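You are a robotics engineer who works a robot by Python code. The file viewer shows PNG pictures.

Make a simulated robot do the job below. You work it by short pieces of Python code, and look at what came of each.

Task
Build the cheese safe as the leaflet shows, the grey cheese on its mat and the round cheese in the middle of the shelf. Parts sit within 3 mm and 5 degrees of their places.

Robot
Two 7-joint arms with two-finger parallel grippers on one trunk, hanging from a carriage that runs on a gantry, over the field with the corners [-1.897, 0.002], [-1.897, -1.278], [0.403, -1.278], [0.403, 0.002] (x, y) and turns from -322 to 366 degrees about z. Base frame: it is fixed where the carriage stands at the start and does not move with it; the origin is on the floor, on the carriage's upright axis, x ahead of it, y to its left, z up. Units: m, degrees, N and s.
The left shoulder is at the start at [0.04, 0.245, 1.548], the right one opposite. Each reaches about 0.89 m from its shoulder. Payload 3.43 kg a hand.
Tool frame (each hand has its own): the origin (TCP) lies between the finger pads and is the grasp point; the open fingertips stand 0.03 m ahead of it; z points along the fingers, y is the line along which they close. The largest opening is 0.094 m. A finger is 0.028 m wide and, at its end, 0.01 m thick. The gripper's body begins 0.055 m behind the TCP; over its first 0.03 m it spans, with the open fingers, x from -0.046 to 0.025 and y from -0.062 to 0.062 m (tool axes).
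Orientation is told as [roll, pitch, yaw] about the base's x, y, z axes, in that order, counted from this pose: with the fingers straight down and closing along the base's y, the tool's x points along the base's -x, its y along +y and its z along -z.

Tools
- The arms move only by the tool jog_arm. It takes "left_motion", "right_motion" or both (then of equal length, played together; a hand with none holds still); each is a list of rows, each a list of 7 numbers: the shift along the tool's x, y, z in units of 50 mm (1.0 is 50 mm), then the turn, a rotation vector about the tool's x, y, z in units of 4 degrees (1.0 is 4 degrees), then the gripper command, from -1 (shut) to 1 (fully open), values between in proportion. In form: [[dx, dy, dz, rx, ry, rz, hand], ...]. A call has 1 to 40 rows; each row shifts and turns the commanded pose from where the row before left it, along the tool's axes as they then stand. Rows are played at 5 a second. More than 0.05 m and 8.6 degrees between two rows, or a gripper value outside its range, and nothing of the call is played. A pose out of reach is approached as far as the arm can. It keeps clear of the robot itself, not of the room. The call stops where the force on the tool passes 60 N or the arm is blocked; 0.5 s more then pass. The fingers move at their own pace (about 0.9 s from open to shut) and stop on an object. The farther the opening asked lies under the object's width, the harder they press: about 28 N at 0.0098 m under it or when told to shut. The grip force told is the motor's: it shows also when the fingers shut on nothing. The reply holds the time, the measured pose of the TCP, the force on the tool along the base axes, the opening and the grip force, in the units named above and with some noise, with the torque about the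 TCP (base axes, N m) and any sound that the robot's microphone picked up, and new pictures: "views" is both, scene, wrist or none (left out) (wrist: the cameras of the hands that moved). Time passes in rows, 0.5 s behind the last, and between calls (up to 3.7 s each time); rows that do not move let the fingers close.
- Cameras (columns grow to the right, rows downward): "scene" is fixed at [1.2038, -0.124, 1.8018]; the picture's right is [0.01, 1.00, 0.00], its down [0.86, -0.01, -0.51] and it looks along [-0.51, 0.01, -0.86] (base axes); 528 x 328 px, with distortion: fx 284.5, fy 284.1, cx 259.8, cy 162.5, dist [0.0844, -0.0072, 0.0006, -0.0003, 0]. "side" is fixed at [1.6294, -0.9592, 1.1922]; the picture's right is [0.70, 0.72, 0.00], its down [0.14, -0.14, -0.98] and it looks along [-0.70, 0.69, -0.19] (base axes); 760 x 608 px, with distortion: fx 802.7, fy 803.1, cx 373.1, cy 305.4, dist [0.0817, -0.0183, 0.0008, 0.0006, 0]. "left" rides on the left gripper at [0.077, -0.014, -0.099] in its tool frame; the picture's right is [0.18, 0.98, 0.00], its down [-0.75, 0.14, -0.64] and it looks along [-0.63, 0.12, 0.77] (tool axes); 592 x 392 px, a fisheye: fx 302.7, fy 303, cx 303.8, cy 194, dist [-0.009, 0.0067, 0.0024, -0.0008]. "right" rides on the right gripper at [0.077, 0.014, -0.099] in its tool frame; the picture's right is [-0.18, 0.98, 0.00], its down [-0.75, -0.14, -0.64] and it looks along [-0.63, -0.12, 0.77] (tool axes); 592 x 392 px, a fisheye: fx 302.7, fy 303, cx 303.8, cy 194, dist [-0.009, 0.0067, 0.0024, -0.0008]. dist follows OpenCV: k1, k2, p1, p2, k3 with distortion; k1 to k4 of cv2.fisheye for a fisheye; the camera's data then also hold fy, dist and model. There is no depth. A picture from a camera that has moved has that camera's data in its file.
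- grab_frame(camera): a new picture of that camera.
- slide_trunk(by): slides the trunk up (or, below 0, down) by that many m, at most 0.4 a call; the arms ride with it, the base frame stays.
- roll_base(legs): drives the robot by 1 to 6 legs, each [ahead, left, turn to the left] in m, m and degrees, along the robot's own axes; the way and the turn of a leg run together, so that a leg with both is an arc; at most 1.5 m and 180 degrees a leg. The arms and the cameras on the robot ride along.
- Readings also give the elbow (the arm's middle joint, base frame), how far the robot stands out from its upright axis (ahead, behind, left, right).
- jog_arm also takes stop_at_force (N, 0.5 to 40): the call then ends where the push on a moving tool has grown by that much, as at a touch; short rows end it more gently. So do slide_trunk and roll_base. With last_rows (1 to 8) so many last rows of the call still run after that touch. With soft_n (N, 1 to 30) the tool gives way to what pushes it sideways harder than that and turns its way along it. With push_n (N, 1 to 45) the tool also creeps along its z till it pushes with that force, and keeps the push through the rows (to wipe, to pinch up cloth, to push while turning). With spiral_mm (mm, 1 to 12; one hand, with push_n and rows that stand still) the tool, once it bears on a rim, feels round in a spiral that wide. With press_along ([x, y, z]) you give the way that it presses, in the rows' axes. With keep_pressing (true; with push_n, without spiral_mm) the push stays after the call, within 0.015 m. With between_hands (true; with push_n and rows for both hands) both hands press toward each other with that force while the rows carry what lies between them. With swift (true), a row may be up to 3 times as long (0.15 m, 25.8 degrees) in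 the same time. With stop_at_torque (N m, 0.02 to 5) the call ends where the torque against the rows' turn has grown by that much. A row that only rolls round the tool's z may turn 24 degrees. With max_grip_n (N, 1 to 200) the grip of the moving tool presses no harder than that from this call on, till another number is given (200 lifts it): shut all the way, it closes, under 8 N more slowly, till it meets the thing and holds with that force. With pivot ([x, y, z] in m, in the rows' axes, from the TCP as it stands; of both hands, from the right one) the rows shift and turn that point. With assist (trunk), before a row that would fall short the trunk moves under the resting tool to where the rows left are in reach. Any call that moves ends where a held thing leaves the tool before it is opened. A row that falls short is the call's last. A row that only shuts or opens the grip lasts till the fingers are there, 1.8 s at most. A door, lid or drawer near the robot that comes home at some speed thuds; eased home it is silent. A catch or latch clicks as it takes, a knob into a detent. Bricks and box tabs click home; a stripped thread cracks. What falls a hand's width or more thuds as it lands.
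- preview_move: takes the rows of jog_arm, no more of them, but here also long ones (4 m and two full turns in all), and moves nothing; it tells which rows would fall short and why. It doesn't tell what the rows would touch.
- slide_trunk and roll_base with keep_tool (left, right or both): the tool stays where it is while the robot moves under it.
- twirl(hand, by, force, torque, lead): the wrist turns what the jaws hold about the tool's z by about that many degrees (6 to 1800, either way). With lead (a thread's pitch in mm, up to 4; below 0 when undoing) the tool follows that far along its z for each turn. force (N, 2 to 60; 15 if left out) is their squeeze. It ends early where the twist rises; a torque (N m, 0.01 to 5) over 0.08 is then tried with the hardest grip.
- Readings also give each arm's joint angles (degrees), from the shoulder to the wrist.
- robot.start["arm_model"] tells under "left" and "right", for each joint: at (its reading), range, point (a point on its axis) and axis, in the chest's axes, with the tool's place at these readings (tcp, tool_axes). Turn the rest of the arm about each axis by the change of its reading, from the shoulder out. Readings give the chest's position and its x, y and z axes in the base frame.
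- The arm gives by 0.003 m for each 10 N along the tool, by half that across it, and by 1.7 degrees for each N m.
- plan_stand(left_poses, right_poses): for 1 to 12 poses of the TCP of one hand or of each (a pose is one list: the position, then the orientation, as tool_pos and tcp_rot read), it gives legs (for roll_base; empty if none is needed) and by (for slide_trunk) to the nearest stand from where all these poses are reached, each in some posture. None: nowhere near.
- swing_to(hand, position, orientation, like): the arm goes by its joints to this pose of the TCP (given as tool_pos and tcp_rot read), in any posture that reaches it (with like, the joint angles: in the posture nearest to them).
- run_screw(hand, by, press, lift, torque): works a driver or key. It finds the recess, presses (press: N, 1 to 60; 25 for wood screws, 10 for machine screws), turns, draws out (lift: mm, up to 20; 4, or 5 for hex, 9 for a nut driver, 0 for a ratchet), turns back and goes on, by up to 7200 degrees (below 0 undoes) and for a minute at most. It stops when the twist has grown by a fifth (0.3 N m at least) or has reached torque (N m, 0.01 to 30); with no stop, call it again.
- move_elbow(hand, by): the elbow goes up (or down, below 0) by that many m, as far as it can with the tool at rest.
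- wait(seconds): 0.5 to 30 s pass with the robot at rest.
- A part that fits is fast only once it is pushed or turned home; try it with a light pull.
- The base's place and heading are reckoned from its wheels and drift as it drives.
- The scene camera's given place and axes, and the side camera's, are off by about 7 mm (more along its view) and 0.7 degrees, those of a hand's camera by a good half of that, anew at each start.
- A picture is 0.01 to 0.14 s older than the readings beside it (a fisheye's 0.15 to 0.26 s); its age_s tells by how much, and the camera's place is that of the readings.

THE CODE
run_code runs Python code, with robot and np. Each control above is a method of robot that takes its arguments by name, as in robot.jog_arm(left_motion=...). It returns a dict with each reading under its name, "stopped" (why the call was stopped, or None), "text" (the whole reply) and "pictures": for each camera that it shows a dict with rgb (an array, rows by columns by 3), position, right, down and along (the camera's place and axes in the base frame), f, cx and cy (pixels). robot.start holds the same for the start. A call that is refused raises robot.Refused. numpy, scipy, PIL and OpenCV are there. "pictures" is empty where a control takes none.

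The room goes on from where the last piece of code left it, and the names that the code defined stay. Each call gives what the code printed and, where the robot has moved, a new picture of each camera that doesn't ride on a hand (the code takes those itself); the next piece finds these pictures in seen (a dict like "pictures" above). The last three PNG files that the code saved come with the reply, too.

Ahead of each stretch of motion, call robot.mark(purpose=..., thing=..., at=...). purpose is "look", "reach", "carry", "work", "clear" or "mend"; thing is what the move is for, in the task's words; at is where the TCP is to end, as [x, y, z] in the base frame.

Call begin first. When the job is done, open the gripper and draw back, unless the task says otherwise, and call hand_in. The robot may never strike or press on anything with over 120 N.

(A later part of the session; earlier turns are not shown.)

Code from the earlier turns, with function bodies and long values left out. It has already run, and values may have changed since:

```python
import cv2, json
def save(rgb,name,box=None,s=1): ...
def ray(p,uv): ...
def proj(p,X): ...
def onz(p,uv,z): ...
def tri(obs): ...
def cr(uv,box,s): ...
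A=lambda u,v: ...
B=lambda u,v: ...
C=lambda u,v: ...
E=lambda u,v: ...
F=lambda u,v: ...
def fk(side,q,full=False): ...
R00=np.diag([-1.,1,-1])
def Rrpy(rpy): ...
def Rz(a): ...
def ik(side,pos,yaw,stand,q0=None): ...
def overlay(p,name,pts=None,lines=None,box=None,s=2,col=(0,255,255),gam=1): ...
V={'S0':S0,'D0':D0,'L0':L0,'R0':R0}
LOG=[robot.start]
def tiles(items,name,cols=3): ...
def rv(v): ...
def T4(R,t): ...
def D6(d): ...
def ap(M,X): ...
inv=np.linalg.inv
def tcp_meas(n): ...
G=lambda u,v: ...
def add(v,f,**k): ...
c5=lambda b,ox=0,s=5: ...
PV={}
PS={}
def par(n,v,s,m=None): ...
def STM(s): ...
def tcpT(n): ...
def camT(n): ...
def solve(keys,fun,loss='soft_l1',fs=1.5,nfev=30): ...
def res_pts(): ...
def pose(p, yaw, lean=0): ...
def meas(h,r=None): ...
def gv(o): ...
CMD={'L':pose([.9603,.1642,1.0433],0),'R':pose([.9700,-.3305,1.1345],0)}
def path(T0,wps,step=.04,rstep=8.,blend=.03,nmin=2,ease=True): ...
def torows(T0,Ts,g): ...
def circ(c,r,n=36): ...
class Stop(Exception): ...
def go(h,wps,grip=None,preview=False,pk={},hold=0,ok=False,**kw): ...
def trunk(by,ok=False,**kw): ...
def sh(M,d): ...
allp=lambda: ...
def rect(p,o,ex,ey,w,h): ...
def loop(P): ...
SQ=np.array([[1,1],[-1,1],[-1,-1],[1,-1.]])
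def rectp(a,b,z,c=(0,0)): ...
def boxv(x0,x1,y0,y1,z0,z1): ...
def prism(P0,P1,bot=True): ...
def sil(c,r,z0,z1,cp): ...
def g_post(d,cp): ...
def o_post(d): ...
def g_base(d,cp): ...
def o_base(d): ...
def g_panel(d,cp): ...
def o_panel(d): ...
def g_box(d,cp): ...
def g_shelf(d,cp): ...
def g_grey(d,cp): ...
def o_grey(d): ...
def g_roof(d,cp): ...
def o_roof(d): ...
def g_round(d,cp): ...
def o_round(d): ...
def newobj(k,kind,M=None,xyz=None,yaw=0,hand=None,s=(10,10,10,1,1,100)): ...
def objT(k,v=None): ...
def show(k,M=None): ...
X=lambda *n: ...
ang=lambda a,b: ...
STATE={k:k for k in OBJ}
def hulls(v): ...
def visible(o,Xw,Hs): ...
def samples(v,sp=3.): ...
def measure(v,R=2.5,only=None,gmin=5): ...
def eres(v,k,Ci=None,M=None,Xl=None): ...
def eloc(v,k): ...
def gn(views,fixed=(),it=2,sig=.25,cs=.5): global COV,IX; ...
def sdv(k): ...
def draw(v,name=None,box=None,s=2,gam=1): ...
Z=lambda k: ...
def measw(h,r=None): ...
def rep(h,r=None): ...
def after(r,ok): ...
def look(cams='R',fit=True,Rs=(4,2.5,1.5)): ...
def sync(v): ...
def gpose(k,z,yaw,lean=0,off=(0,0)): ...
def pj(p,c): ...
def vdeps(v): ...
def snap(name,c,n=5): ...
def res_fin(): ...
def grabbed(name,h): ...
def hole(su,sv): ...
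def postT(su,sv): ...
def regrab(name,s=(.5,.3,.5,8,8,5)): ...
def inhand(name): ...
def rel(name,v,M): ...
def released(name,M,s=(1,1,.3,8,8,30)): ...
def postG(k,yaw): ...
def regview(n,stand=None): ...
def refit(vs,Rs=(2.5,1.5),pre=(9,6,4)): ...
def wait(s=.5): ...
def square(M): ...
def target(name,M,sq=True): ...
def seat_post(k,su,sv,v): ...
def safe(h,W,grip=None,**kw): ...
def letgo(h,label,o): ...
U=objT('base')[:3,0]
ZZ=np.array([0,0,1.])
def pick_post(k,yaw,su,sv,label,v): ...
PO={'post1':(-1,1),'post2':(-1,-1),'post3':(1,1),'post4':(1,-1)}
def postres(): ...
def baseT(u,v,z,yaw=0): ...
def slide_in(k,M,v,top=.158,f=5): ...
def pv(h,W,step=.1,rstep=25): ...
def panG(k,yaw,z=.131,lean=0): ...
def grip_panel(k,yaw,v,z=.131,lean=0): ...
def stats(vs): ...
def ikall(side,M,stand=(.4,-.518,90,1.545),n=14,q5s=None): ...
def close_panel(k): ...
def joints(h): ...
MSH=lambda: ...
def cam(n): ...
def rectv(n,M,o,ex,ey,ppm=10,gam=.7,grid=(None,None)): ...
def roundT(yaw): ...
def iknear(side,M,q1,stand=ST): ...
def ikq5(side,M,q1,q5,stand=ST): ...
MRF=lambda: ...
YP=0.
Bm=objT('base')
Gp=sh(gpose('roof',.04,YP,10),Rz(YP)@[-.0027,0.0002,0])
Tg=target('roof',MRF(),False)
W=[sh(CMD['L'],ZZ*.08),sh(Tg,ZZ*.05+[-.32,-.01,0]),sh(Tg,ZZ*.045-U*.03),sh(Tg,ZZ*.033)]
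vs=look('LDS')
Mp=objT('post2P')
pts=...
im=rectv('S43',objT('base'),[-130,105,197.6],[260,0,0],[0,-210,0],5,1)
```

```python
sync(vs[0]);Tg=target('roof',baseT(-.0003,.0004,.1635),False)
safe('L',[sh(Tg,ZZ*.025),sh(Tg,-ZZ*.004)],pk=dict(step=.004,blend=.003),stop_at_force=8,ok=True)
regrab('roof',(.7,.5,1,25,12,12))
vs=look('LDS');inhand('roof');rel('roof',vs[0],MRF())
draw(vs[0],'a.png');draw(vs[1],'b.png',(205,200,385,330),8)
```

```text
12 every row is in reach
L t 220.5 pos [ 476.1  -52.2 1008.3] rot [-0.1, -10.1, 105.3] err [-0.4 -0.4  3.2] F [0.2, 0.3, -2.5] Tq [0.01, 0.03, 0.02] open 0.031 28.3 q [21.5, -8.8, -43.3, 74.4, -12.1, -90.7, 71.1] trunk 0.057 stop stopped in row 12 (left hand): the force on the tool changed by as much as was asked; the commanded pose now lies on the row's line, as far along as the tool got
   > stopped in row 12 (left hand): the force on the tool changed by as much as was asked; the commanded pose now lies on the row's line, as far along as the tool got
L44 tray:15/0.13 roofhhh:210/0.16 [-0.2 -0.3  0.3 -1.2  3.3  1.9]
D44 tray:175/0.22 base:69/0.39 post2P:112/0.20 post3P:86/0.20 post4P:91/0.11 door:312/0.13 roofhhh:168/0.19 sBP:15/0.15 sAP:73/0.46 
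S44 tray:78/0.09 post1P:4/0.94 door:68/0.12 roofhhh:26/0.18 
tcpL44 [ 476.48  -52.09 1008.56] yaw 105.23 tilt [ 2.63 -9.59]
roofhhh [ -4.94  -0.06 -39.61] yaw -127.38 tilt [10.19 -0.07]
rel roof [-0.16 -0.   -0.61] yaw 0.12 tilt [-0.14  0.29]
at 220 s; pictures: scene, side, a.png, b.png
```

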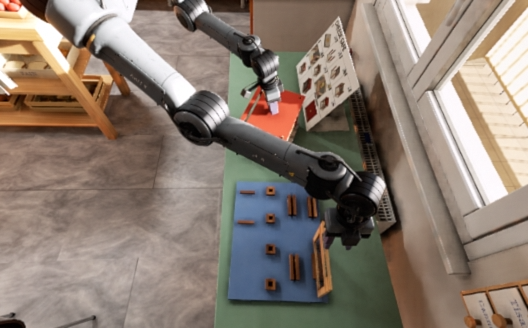

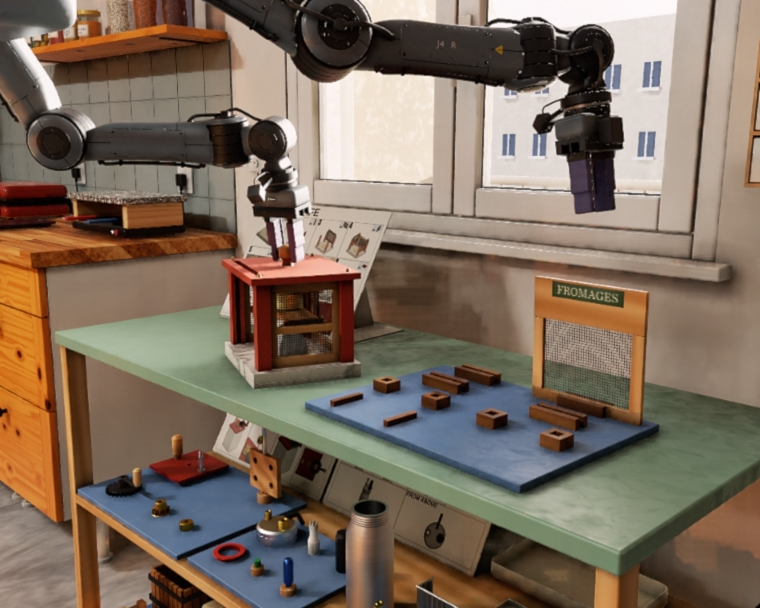

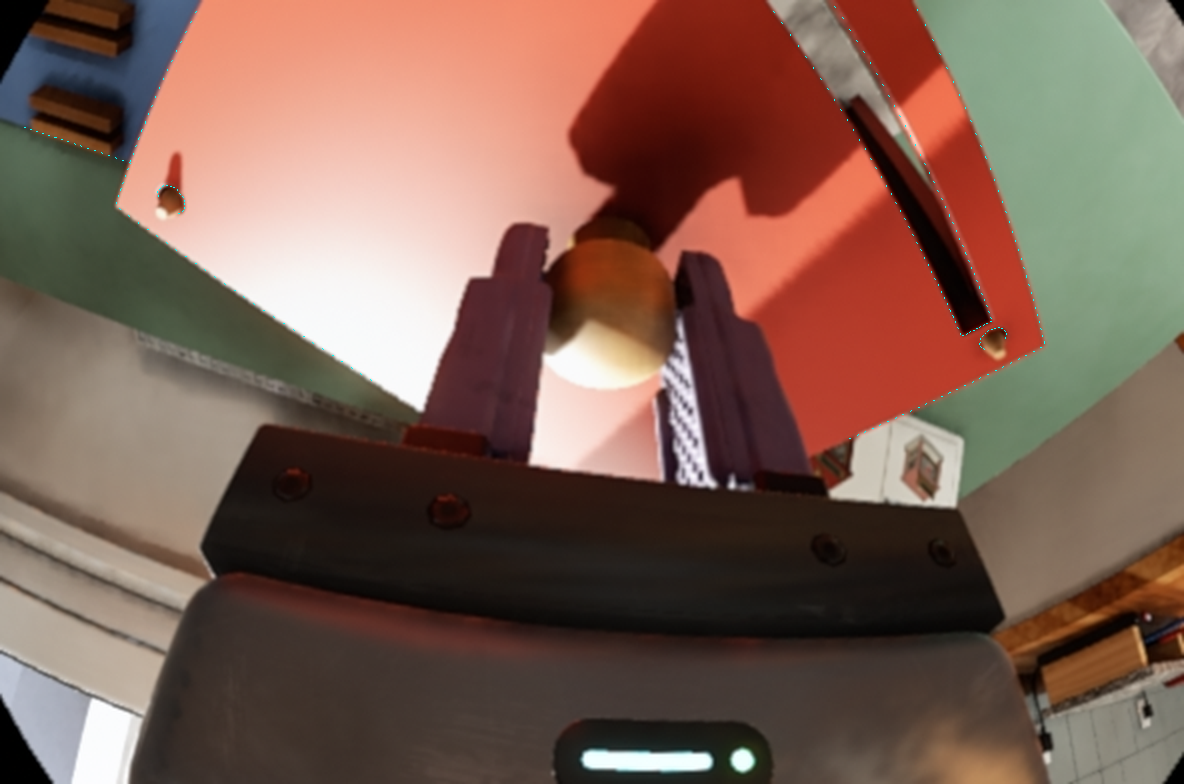

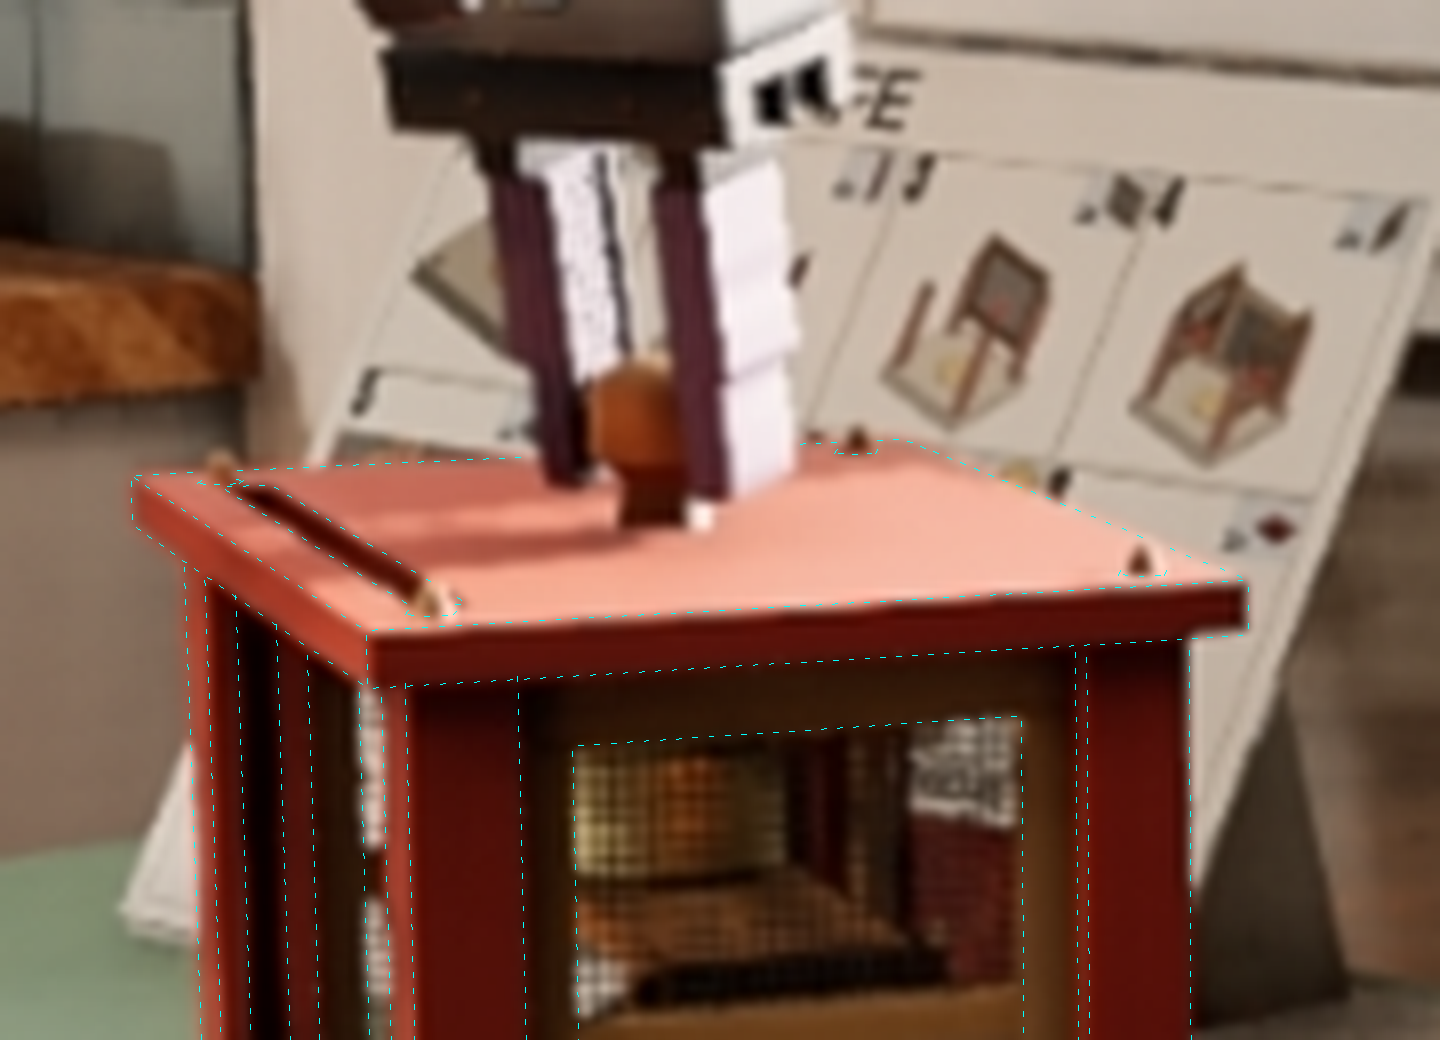

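```python
sync(vs[0]);letgo('L','roof',.08);released('roof',baseT(0,0,.163),(1,1,.6,2,2,6))
Pk=pose([.19,-.11,1.04],42,27)
robot.mark(purpose='clear',thing='roof',at=list(Pk[:3,3]))
safe('L',[sh(CMD['L'],ZZ*.04-U*.004),sh(CMD['L'],ZZ*.055+[-.09,-.005,0]),Pk],1.,pk=dict(step=.03,blend=.012));wait()
vs=look('LRDS');rel('roof',vs[0],MRF());rel('round',vs[0],baseT(0,0,.081));rel('grey',vs[0],baseT(0,0,0));rel('shelf',vs[0],baseT(0,0,.081));show('door')
draw(vs[0],'a.png');draw(vs[1],'b.png')
sync(vs[0]);sync(vs[1]);print((gpose('door',.2035,-2.1,10)[:3,3]-CMD['R'][:3,3])*1000,PV['ddoor'])
print(joints('L'),joints('R'))
```

```text
L t 221.4 pos [ 476.3  -52.1 1008.4] rot [-0.1, -10.1, 105.3] err [-0.2 -0.  -0.2] F [-0.8, -0.1, 0.1] Tq [0.02, 0.03, -0.01] open 0.0805 0.1 q [21.6, -8.8, -43.3, 74.4, -12.0, -90.7, 71.1] trunk 0.057 stop None
   > left_mean force: [0.35, -0.1, -0.57]
   > right_mean force: [-0.3, 0.09, -0.09]
15 left hand would fall short: row 12, 14, 15 (row 12: the arm would meet the robot's body; short by 0.023 m and 7.0 degrees; another posture of the arm reaches the last pose; with assist the robot looks for a place from which the rows are in reach)
Traceback (most recent call last):
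  File "code86", line 5, in <module>
    safe('L',[sh(CMD['L'],ZZ*.04-U*.004),sh(CMD['L'],ZZ*.055+[-.09,-.005,0]),Pk],1.,pk=dict(step=.03,blend=.012));wait()
    ~~~~^^^^^^^^^^^^^^^^^^^^^^^^^^^^^^^^^^^^^^^^^^^^^^^^^^^^^^^^^^^^^^^^^^^^^^^^^^^^^^^^^^^^^^^^^^^^^^^^^^^^^^^^^
  File "code41", line 4, in safe
    if 'every row' not in go(h,W,grip,pk=pk,preview=True)['text']: raise Stop('preview')
                                                                   ^^^^^^^^^^^^^^^^^^^^^
Stop: preview
at 221 s; pictures: scene, side
```

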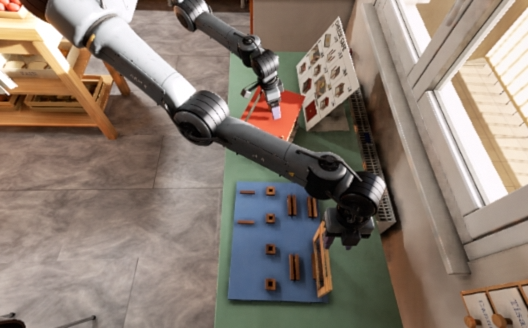

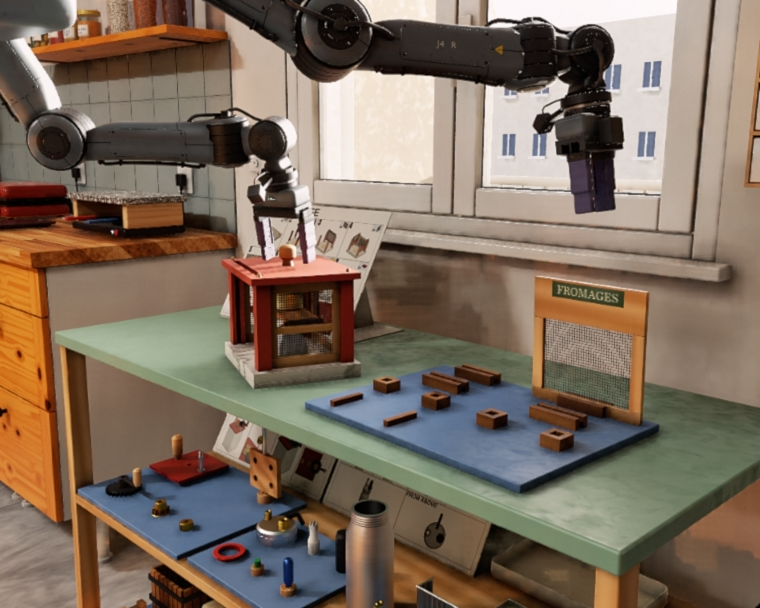

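```python
for Pk in [pose([.19,-.07,1.02],42,27),pose([.19,-.04,1.02],42,27),pose([.19,-.04,1.02],55,25),pose([.19,-.02,1.02],60,20),pose([.18,-.04,1.02],75,15)]:
    W=[sh(CMD['L'],ZZ*.04-U*.004),sh(CMD['L'],ZZ*.052+[-.1,0,0]),Pk]
    if 'every row' in go('L',W,1.,pk=dict(step=.03,blend=.012),preview=True)['text']: break
else: raise Stop('none')
print([ (t[:3,3]).round(3) for t in path(CMD['L'],W,step=.03,blend=.012)])
robot.mark(purpose='clear',thing='roof',at=list(Pk[:3,3]))
go('L',W,1.,pk=dict(step=.03,blend=.012));wait()
vs=look('LRDS');rel('roof',vs[0],MRF());rel('round',vs[0],baseT(0,0,.081));rel('grey',vs[0],baseT(0,0,0));rel('shelf',vs[0],baseT(0,0,.081));show('door')
draw(vs[0],'a.png');draw(vs[1],'b.png')
sync(vs[0]);sync(vs[1]);print((gpose('door',.2035,-2.1,10)[:3,3]-CMD['R'][:3,3])*1000,PV['ddoor'])
print(joints('L'),joints('R'))
```

```text
15 left hand would fall short: row 13, 14, 15 (row 13: the arm would meet the robot's body; short by 0.008 m and 3.0 degrees; another posture of the arm reaches the last pose; with assist the robot looks for a place from which the rows are in reach)
15 left hand would fall short: row 14, 15 (row 14: the arm would meet the robot's body; short by 0.007 m and 2.0 degrees; another posture of the arm reaches the last pose; with assist the robot looks for a place from which the rows are in reach)
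13 every row is in reach
[array([ 0.475, -0.052,  1.02 ]), array([ 0.472, -0.051,  1.043]), array([ 0.449, -0.051,  1.052]), array([ 0.42 , -0.051,  1.055]), array([ 0.391, -0.052,  1.059]), array([ 0.362, -0.051,  1.058]), array([ 0.335, -0.049,  1.051]), array([ 0.307, -0.048,  1.045]), array([ 0.279, -0.046,  1.039]), array([ 0.251, -0.044,  1.033]), array([ 0.223, -0.042,  1.027]), array([ 0.201, -0.041,  1.022]), array([ 0.19, -0.04,  1.02])]
L t 224.4 pos [ 191.1  -42.3 1020.2] rot [0.4, -25.3, 54.9] err [ 1.1 -2.3  0.2] F [-0.2, 0.2, -0.1] Tq [-0.02, -0.01, -0.01] open 0.0939 0.2 q [3.5, -11.7, 22.9, 100.2, -62.2, -79.6, 3.8] trunk 0.057 stop None
L45 tray:6/0.12 base:96/0.40 post1P:7/0.29 post2P:121/0.12 post4P:139/0.22 door:35/0.65 shelfP:17/0.15 greyP:20/0.37 roofP:158/0.19 sBP:59/0.23 sAP:23/0.27 [ 0.1  0.2 -0.4 -0.1  1.5  1.5]
R45 tray:91/0.09 door:176/0.24 [-0.6  1.1 -0.5 -0.  -0.9  1.1]
D45 tray:175/0.21 base:69/0.43 post2P:112/0.19 post3P:83/0.13 post4P:91/0.10 door:312/0.13 roofP:174/0.17 sBP:15/0.14 sAP:72/0.34 
S45 tray:78/0.09 post1P:4/0.99 door:69/0.12 roofP:57/0.16 
tcpL45 [ 190.76  -42.08 1020.81] yaw 55.01 tilt [-13.56 -20.17]
tcpR45 [1012.98   84.71 1120.41] yaw -2.23 tilt [-10.05   0.6 ]
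rel roof [ 0.36 -0.04 -0.41] yaw 0.19 tilt [-0.08  0.1 ]
rel round [-0.26  0.83  2.08] yaw 22.72 tilt [-0.05  0.04]
rel grey [0.95 0.15 0.1 ] yaw -0.07 tilt [-0.29  0.13]
rel shelf [-0.47  1.27  0.95] yaw 0.15 tilt [ 0.09 -0.03]
door [1014.4    88.71  791.13] yaw -2.20 tilt [-0.09 -1.43]
[   1.1025   -1.074  -125.8412] [ 92.8501   3.9449 195.0606  17.4677  62.2843]
[[ 0.2258 -0.4784  1.4923]
 [ 0.1528 -0.4784  1.4923]
 [ 0.1732 -0.4725  1.3929]
 [ 0.2092 -0.4297  1.1603]
 [ 0.0983 -0.1677  1.1729]
 [ 0.1459 -0.109   1.1928]
 [ 0.159  -0.0896  1.143 ]] [[ 0.5722 -0.4784  1.4923]
 [ 0.6452 -0.4784  1.4923]
 [ 0.6916 -0.4097  1.4335]
 [ 0.8049 -0.2315  1.3212]
 [ 0.9389  0.0192  1.3036]
 [ 0.98    0.0855  1.3082]
 [ 0.9896  0.0849  1.2541]]
at 225 s; pictures: scene, side, a.png, b.png
```

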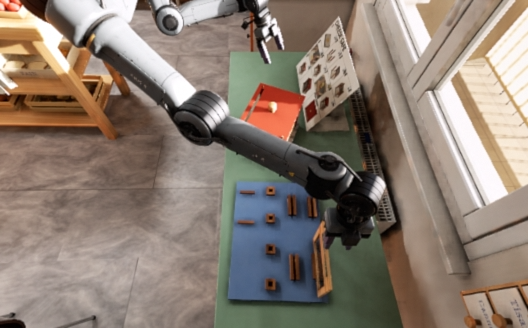

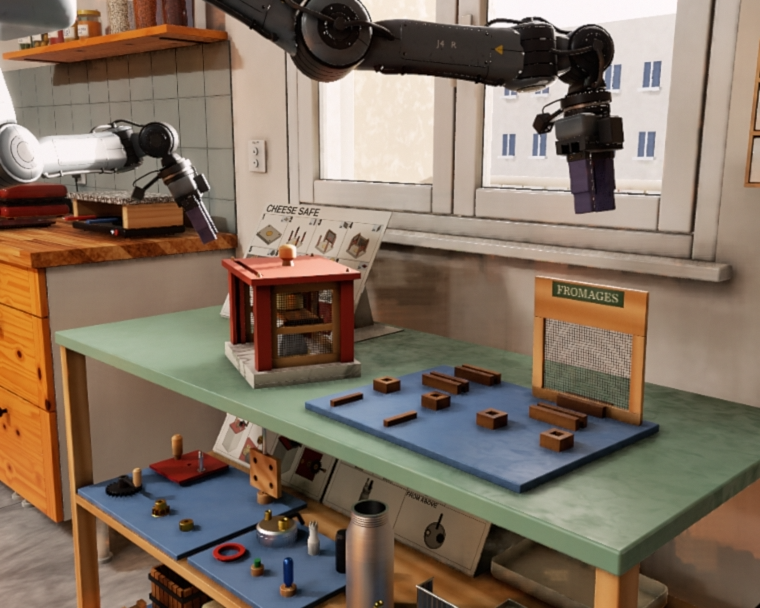

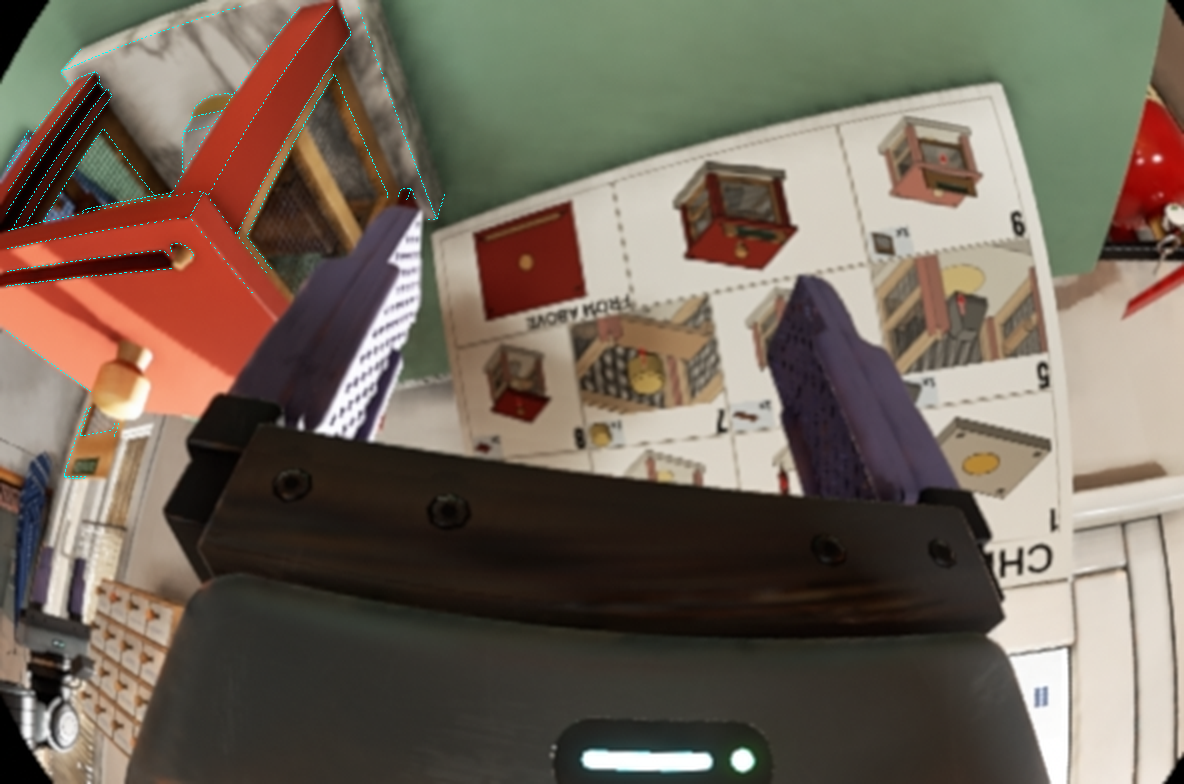

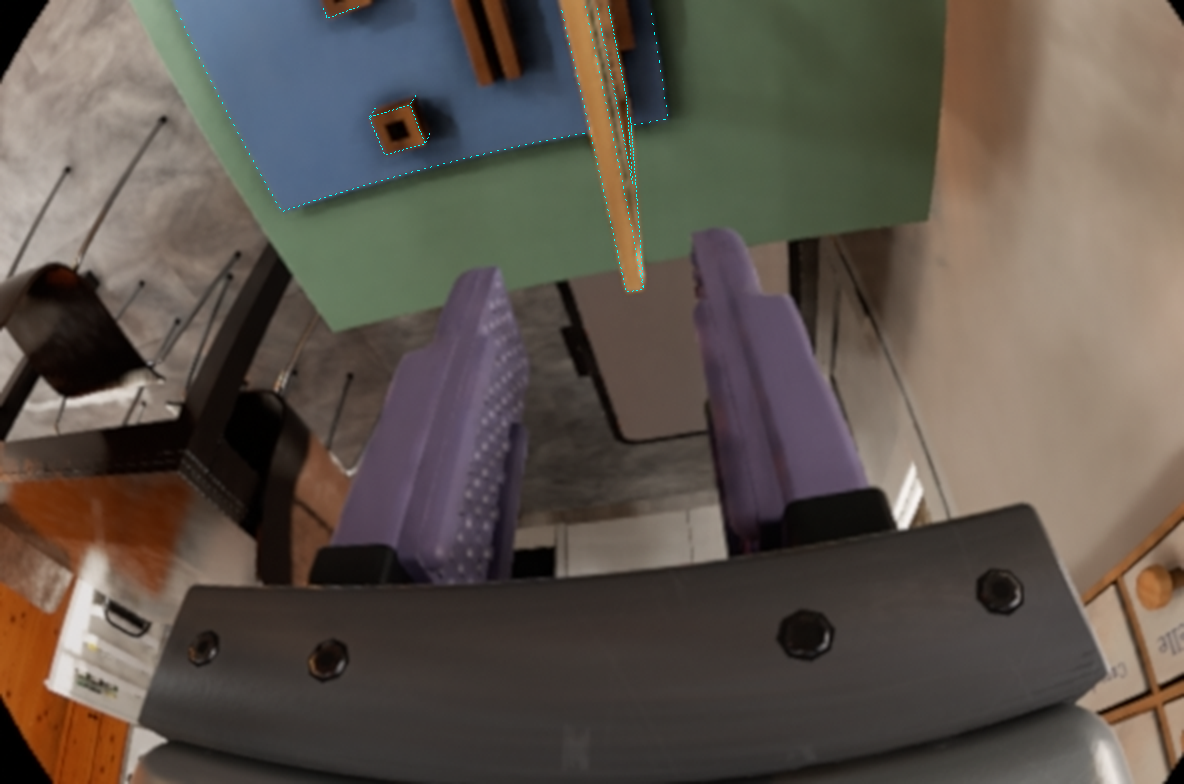

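```python
Md=objT('door');Mu=T4(Rz(-2.18),Md[:3,3]);Gp=sh(pose(ap(Mu,[0,0,.203]),-2.18,10),[-.0033,0,0])
robot.mark(purpose='reach',thing='door',at=list(Gp[:3,3]))
trunk(-.112)
safe('R',Gp,pk=dict(step=.012))
go('R',CMD['R'],-1,pk=dict(nmin=1))
STATE.pop('door');vs=look('RD');sync(vs[0])
newobj('doorh','door',M=square(inv(CMD['R'])@Mu),hand='R',s=(.6,2,.4,15,3,3));STATE['door']='doorh';inhand('door')
for v in vs: V[v]['objs'].append('doorh')
refit(vs,(4,3,2,1.5),());inhand('door');print(sdv('doorh'));sync(vs[0]);show('door now',objT('doorh',vs[0]))
draw(vs[0],'a.png');draw(vs[1],'b.png',(510,220,680,440),5)
for yb in[-.68,-.72,-.76]:
  for z in[.185,0]:
    Tg=target('door',baseT(0,-.075,z));print(yb,z,[ikq5('right',Tg,[30,-5,-30,70,q5,-100,120],q5,(.4,yb,90,1.547))[0].round(0) for q5 in(-20,20)])
```

```text
L t 226.8 pos [191.5 -40.9 909. ] rot [0.4, -25.2, 55.2] err [0.7 1.2 0.2] F [0.9, 0.6, 0.4] Tq [0.0, -0.02, -0.04] open 0.0939 0.1 q [3.7, -11.8, 22.9, 100.3, -62.5, -80.0, 4.2] trunk 0.169 stop None
R t 226.8 pos [1013.1   84.7 1009.5] rot [-0.2, -10.1, -2.2] err [ 0.1 -0.   1.1] F [0.4, 0.4, -0.2] Tq [0.01, 0.01, -0.02] open 0.04 0.0 q [49.4, 27.1, 10.2, 38.8, 5.0, -88.8, 60.1] trunk 0.169 stop None
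2 every row is in reach
R t 227.6 pos [1008.9   88.1  994.2] rot [-0.2, -10.1, -2.2] err [-2.2 -0.6  0.1] F [-0.1, -0.5, 0.3] Tq [-0.01, 0.03, 0.01] open 0.04 0.1 q [50.8, 26.8, 9.5, 34.5, 5.0, -85.6, 60.5] trunk 0.169 stop None
R t 228.5 pos [1009.    88.2  994.3] rot [-0.1, -10.1, -2.2] err [-2.1 -0.5  0.2] F [-0.9, 0.1, -0.2] Tq [0.06, -0.01, 0.0] open 0.0073 27.9 q [50.7, 26.8, 9.5, 34.6, 5.0, -85.5, 60.5] trunk 0.169 stop None
   > left_mean force: [-0.11, 0.23, -0.02]
   > right_mean force: [0.16, 0.33, -0.17]
R46 tray:99/0.13 [-0.6  0.1  0.7  2.7 -0.9  0.4]
D46 tray:187/0.20 base:69/0.31 post2P:95/0.17 post3P:83/0.15 post4P:91/0.10 roofP:173/0.16 sBP:15/0.17 sAP:70/0.38 
tcpR46 [1010.72   88.41  993.89] yaw -2.27 tilt [-10.05   0.65]
doorh [ -32.03    1.33 -200.24] yaw -0.00 tilt [10.07 -0.25]
R46 tray:97/0.12 doorh:101/0.32 [-0.5  0.1  0.8  3.1 -1.5  0.1]
D46 tray:175/0.19 base:69/0.31 post2P:94/0.17 post3P:83/0.15 post4P:91/0.10 roofP:173/0.16 sBP:15/0.17 sAP:69/0.36 doorh:292/0.12 
tcpR46 [1010.62   88.38  993.71] yaw -2.25 tilt [-10.09   0.67]
doorh [ -31.98    0.85 -200.24] yaw 0.13 tilt [10.04 -0.32]
[0.33 0.19 0.3  1.26 2.16 1.66]
door now [1014.46   88.12  790.97] yaw -2.17 tilt [-0.07 -0.05]
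-0.68 0.185 [array([  36.,  -14.,  -15.,   70.,  -20., -116.,  152.]), array([  39.,   -8.,  -33.,   70.,   20., -116.,  123.])]
-0.68 0 [array([ 40., -11., -25.,  36., -20., -84., 158.]), array([ 38., -15., -25.,  36.,  20., -84., 121.])]
-0.72 0.185 [array([  44.,  -14.,  -14.,   56.,  -20., -111.,  152.]), array([  45.,  -11.,  -29.,   56.,   20., -111.,  121.])]
-0.72 0 [array([ 54., -15., -26.,  10., -20., -71., 157.]), array([ 52., -20., -15.,  10.,  20., -71., 119.])]
-0.76 0.185 [array([  55.,  -14.,  -13.,   38.,  -20., -102.,  152.]), array([  55.,  -15.,  -23.,   38.,   20., -102.,  118.])]
-0.76 0 [array([ 56., -14., -26.,  10., -20., -69., 156.]), array([ 54., -19., -13.,  10.,  20., -69., 117.])]
at 229 s; pictures: scene, side, a.png, b.png
```

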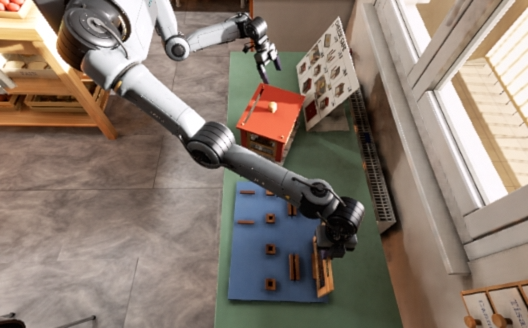

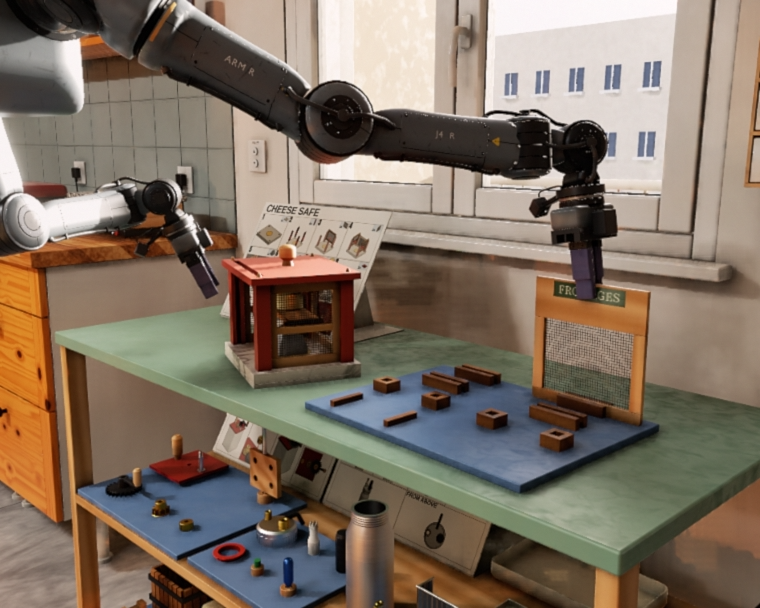

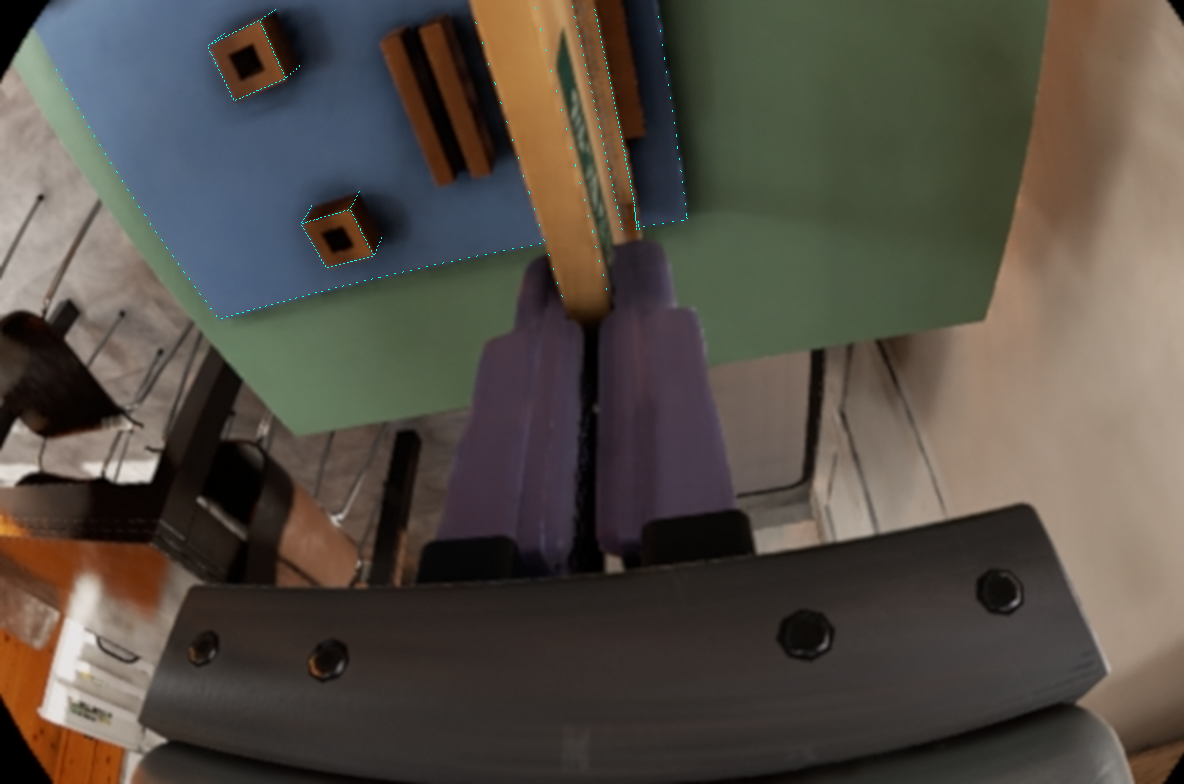

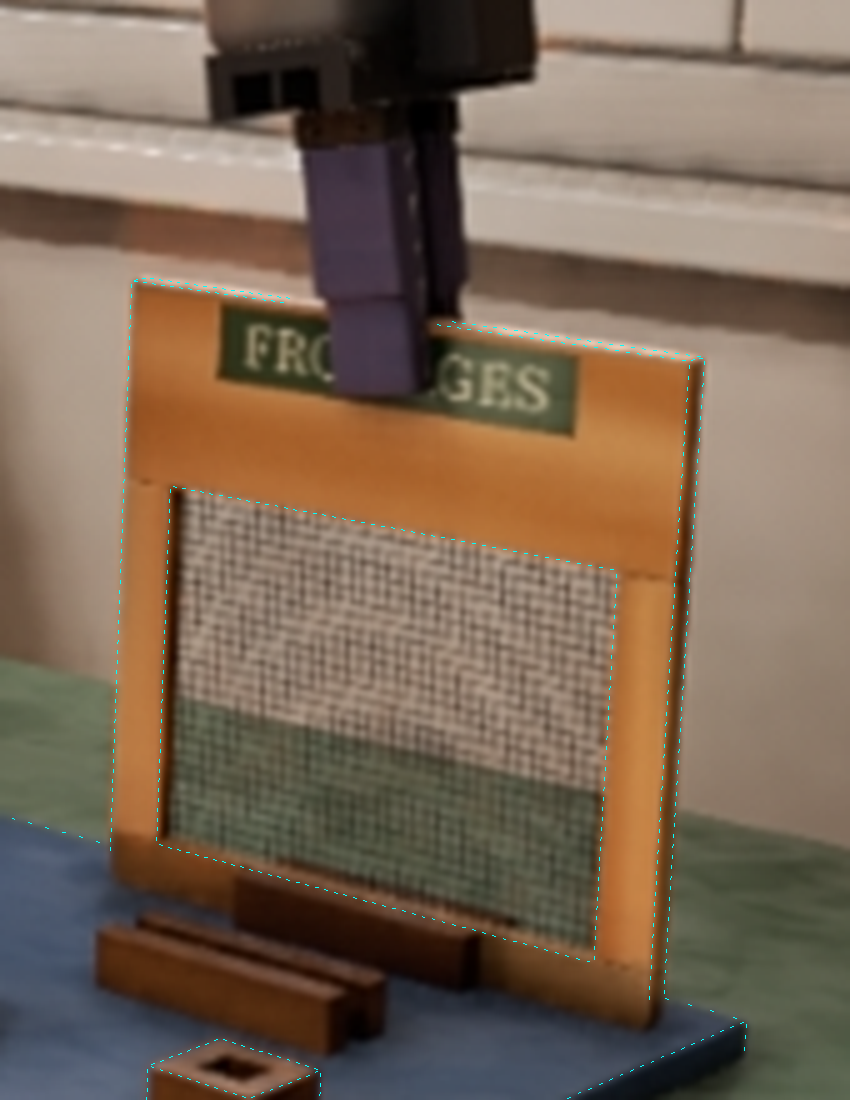

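```python
Tg=target('door',baseT(0,-.075,0))
for back in[.2,.22,.24]:
    off=np.array([0,back,-.168])
    W=[sh(Tg,off+ZZ*.192+U*.27),sh(Tg,off+ZZ*.192),sh(Tg,off+ZZ*.18)]
    go('R',W,pk=dict(step=.03,blend=.01),preview=True)
```

```text
23 right hand would fall short: row 9, 10, 11, 12, 13, 15 (row 9: joint 6 at its end (1 is at the shoulder); short by 0.007 m and 0.0 degrees; another posture of the arm reaches the last pose; with assist the robot looks for a place from which the rows are in reach)
23 right hand would fall short: row 10, 11, 12, 13 (row 10: joint 6 at its end (1 is at the shoulder); short by 0.024 m and 2.0 degrees; another posture of the arm reaches the last pose; with assist the robot looks for a place from which the rows are in reach)
22 right hand would fall short: row 10, 11, 12 (row 10: joint 6 at its end (1 is at the shoulder); short by 0.024 m and 2.0 degrees; another posture of the arm reaches the last pose; with assist the robot looks for a place from which the rows are in reach)
at 229 s; pictures: scene, side
```

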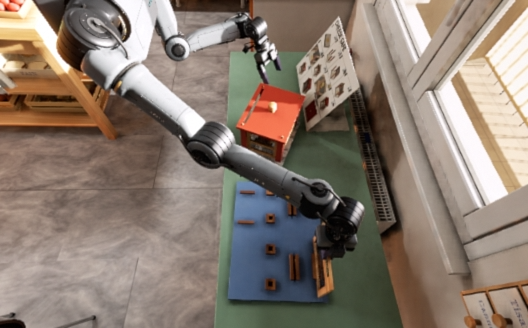

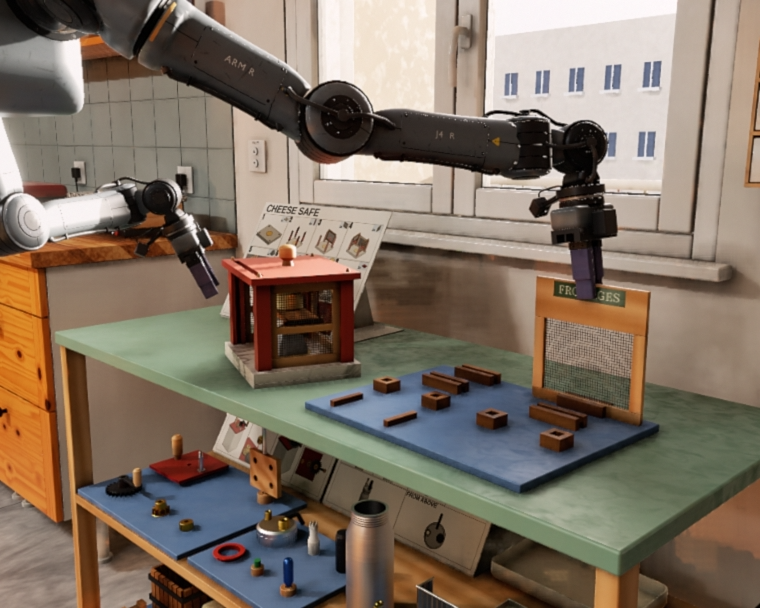

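```python
from PIL import Image
Image.fromarray(robot.grab_frame(camera='scene')['pictures']['scene']['rgb']).resize((1056,656),Image.LANCZOS).save('a.png')
Image.fromarray(robot.grab_frame(camera='side')['pictures']['side']['rgb']).save('b.png')
Image.fromarray(robot.grab_frame(camera='right')['pictures']['right']['rgb']).resize((1184,784),Image.LANCZOS).save('c.png')
inhand('door')
Tg=target('door',baseT(0,-.075,0));print(Tg)
print(LOG[-1]['text'])
```

```text
doorh [ -31.98    0.85 -200.24] yaw 0.13 tilt [10.04 -0.32]
[[-0.9086  0.3862  0.159   0.4439]
 [ 0.3795  0.9224 -0.0717 -0.1178]
 [-0.1744 -0.0048 -0.9847  1.0085]
 [ 0.      0.      0.      1.    ]]
clock: 228.5
left_tool_pos: [0.1907, -0.0399, 0.9082]
left_tcp_rot: [0.4, -25.2, 55.2]
left_ft_force: [-1.0, 0.0, -0.3]
left_mean force: [-0.11, 0.23, -0.02]
left_wrist_torque: [0.0, -0.02, 0.03]
left_opening: 0.0939
left_grip_force: 0.1
left_joint angles: [3.6, -11.6, 22.7, 100.2, -62.3, -79.8, 4.2]
left_elbow: [0.2086, -0.4308, 1.0452]
right_tool_pos: [1.0089, 0.0891, 0.9943]
right_tcp_rot: [-0.1, -10.1, -2.2]
right_ft_force: [-0.9, 0.1, -0.2]
right_mean force: [0.16, 0.33, -0.17]
right_wrist_torque: [0.06, -0.01, 0.0]
right_opening: 0.0073
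right_grip_force: 27.9
right_joint angles: [50.7, 26.8, 9.5, 34.6, 5.0, -85.5, 60.5]
right_elbow: [0.802, -0.2273, 1.2127]
right joints allow a turn about the tool's z of: [140.0, -270.0]
trunk travel left (down, up): [-0.612, 0.169]
robot x, y, heading: [0.4023, -0.5188, 90.0]
stands out: [0.661, 0.094, 0.359, 0.647]
chest position: [0.3999, -0.5176, 1.3795]
chest axes: [[-0.0001, 1.0, 0.0], [-1.0, -0.0001, 0.0], [0.0, 0.0, 1.0]]
stops so far: 1
at 229 s; pictures: a.png, b.png, c.png
```

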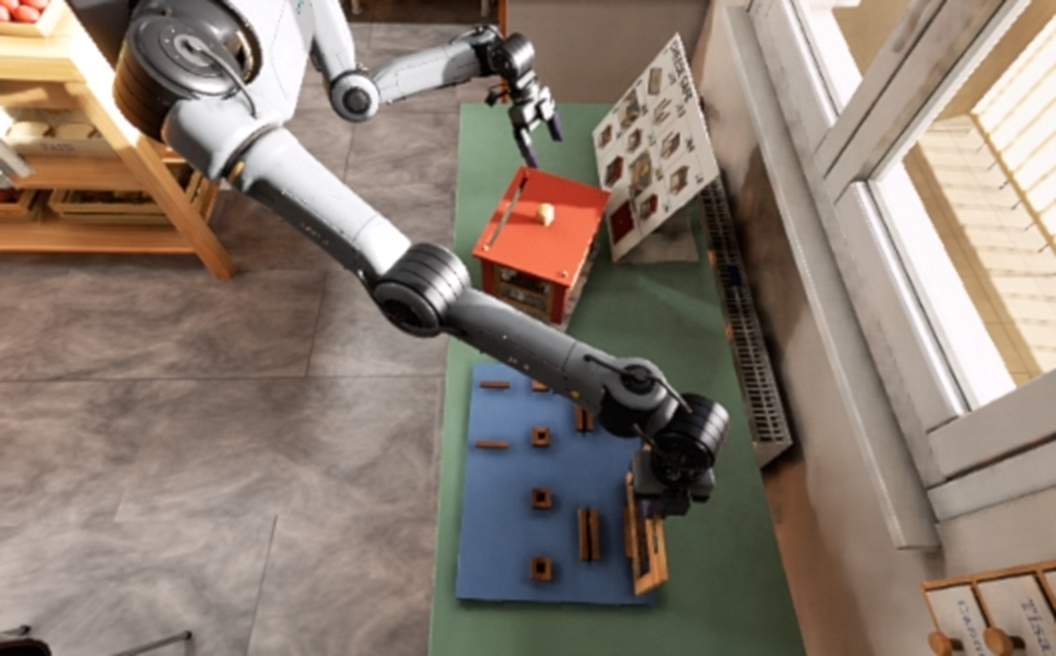

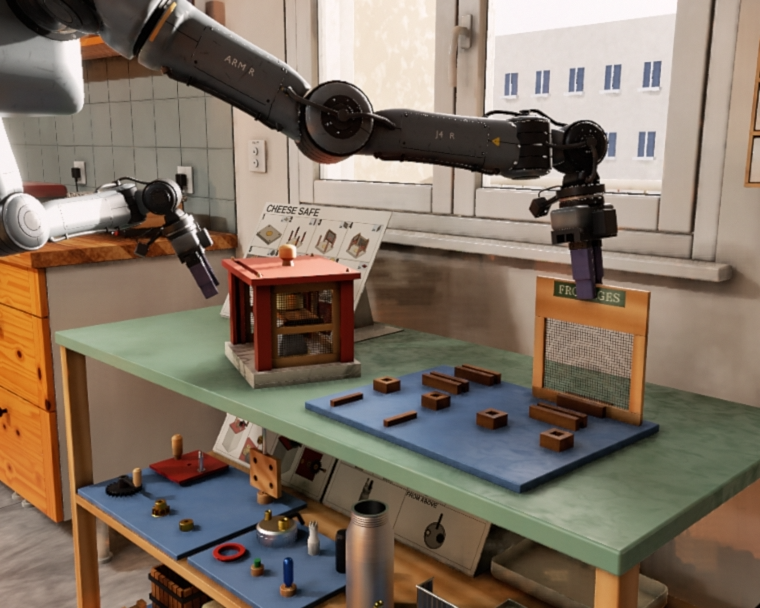

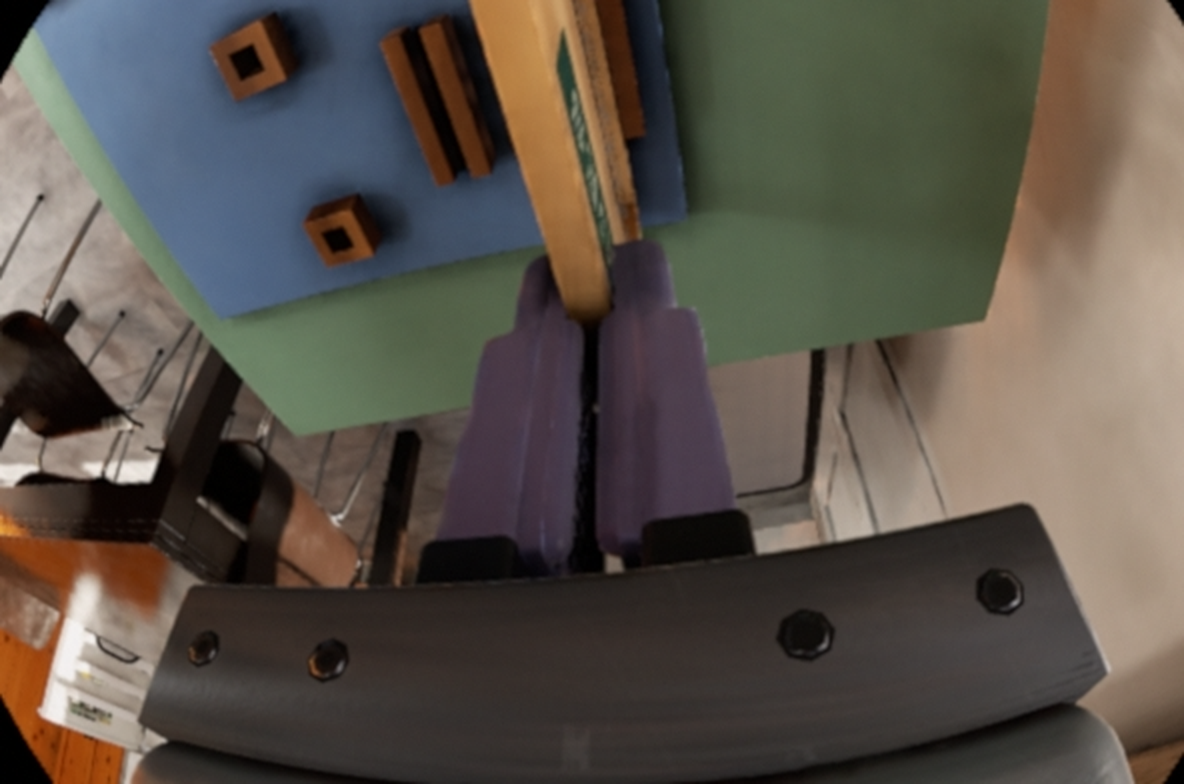

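```python
for back in (.22,.24,.26):
    off=np.array([0,back,-.167])
    A=sh(CMD['R'],[0,0,0])
    mid=pose([.70,-.115,Tg[2,3]+.186],-14,10)
    W=[sh(mid,off),sh(Tg,off+ZZ*.186+np.array([.1,0,0])),sh(Tg,off+ZZ*.184),sh(Tg,off+ZZ*.165)]
    print('back',back);pv('R',W,step=.06)
```

```text
back 0.22
6 9 11 12 every row is in reach
back 0.24
6 9 11 12 every row is in reach
back 0.26
6 9 11 12 every row is in reach
at 229 s; pictures: scene, side
```

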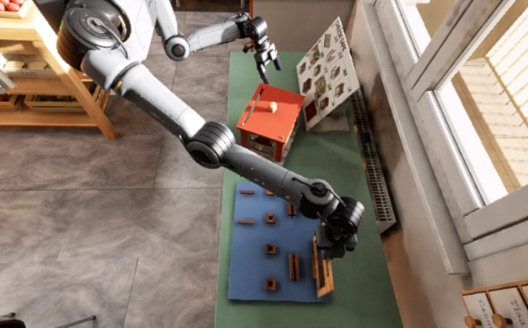

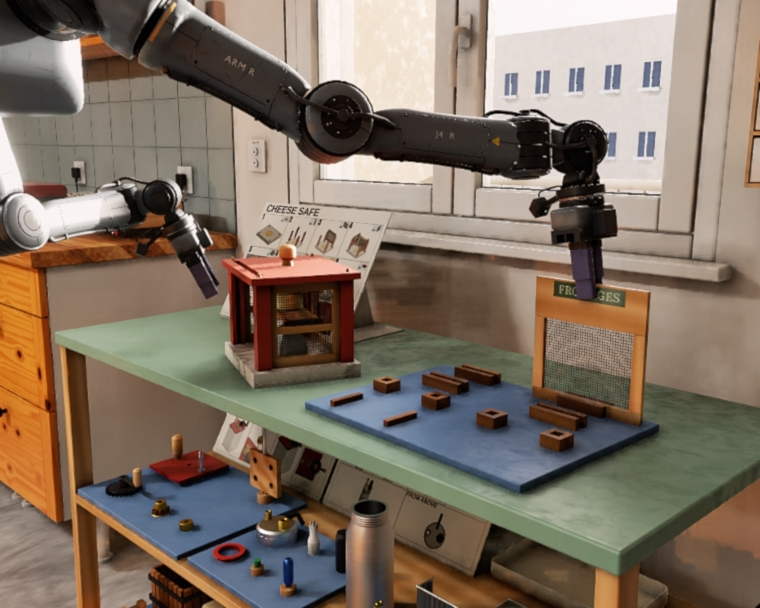

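```python
for back in (.25,.26,.27):
    off=np.array([0,back,-.167])
    mid=pose([.73,-.142,Tg[2,3]+.187],-12.5,10)
    W=[sh(mid,off),sh(Tg,off+ZZ*.184),sh(Tg,off+ZZ*.165)]
    print('back',back);pv('R',W,step=.04)
```

```text
back 0.25
8 16 17 every row is in reach
back 0.26
8 16 17 every row is in reach
back 0.27
8 16 17 every row is in reach
at 229 s; pictures: scene, side
```

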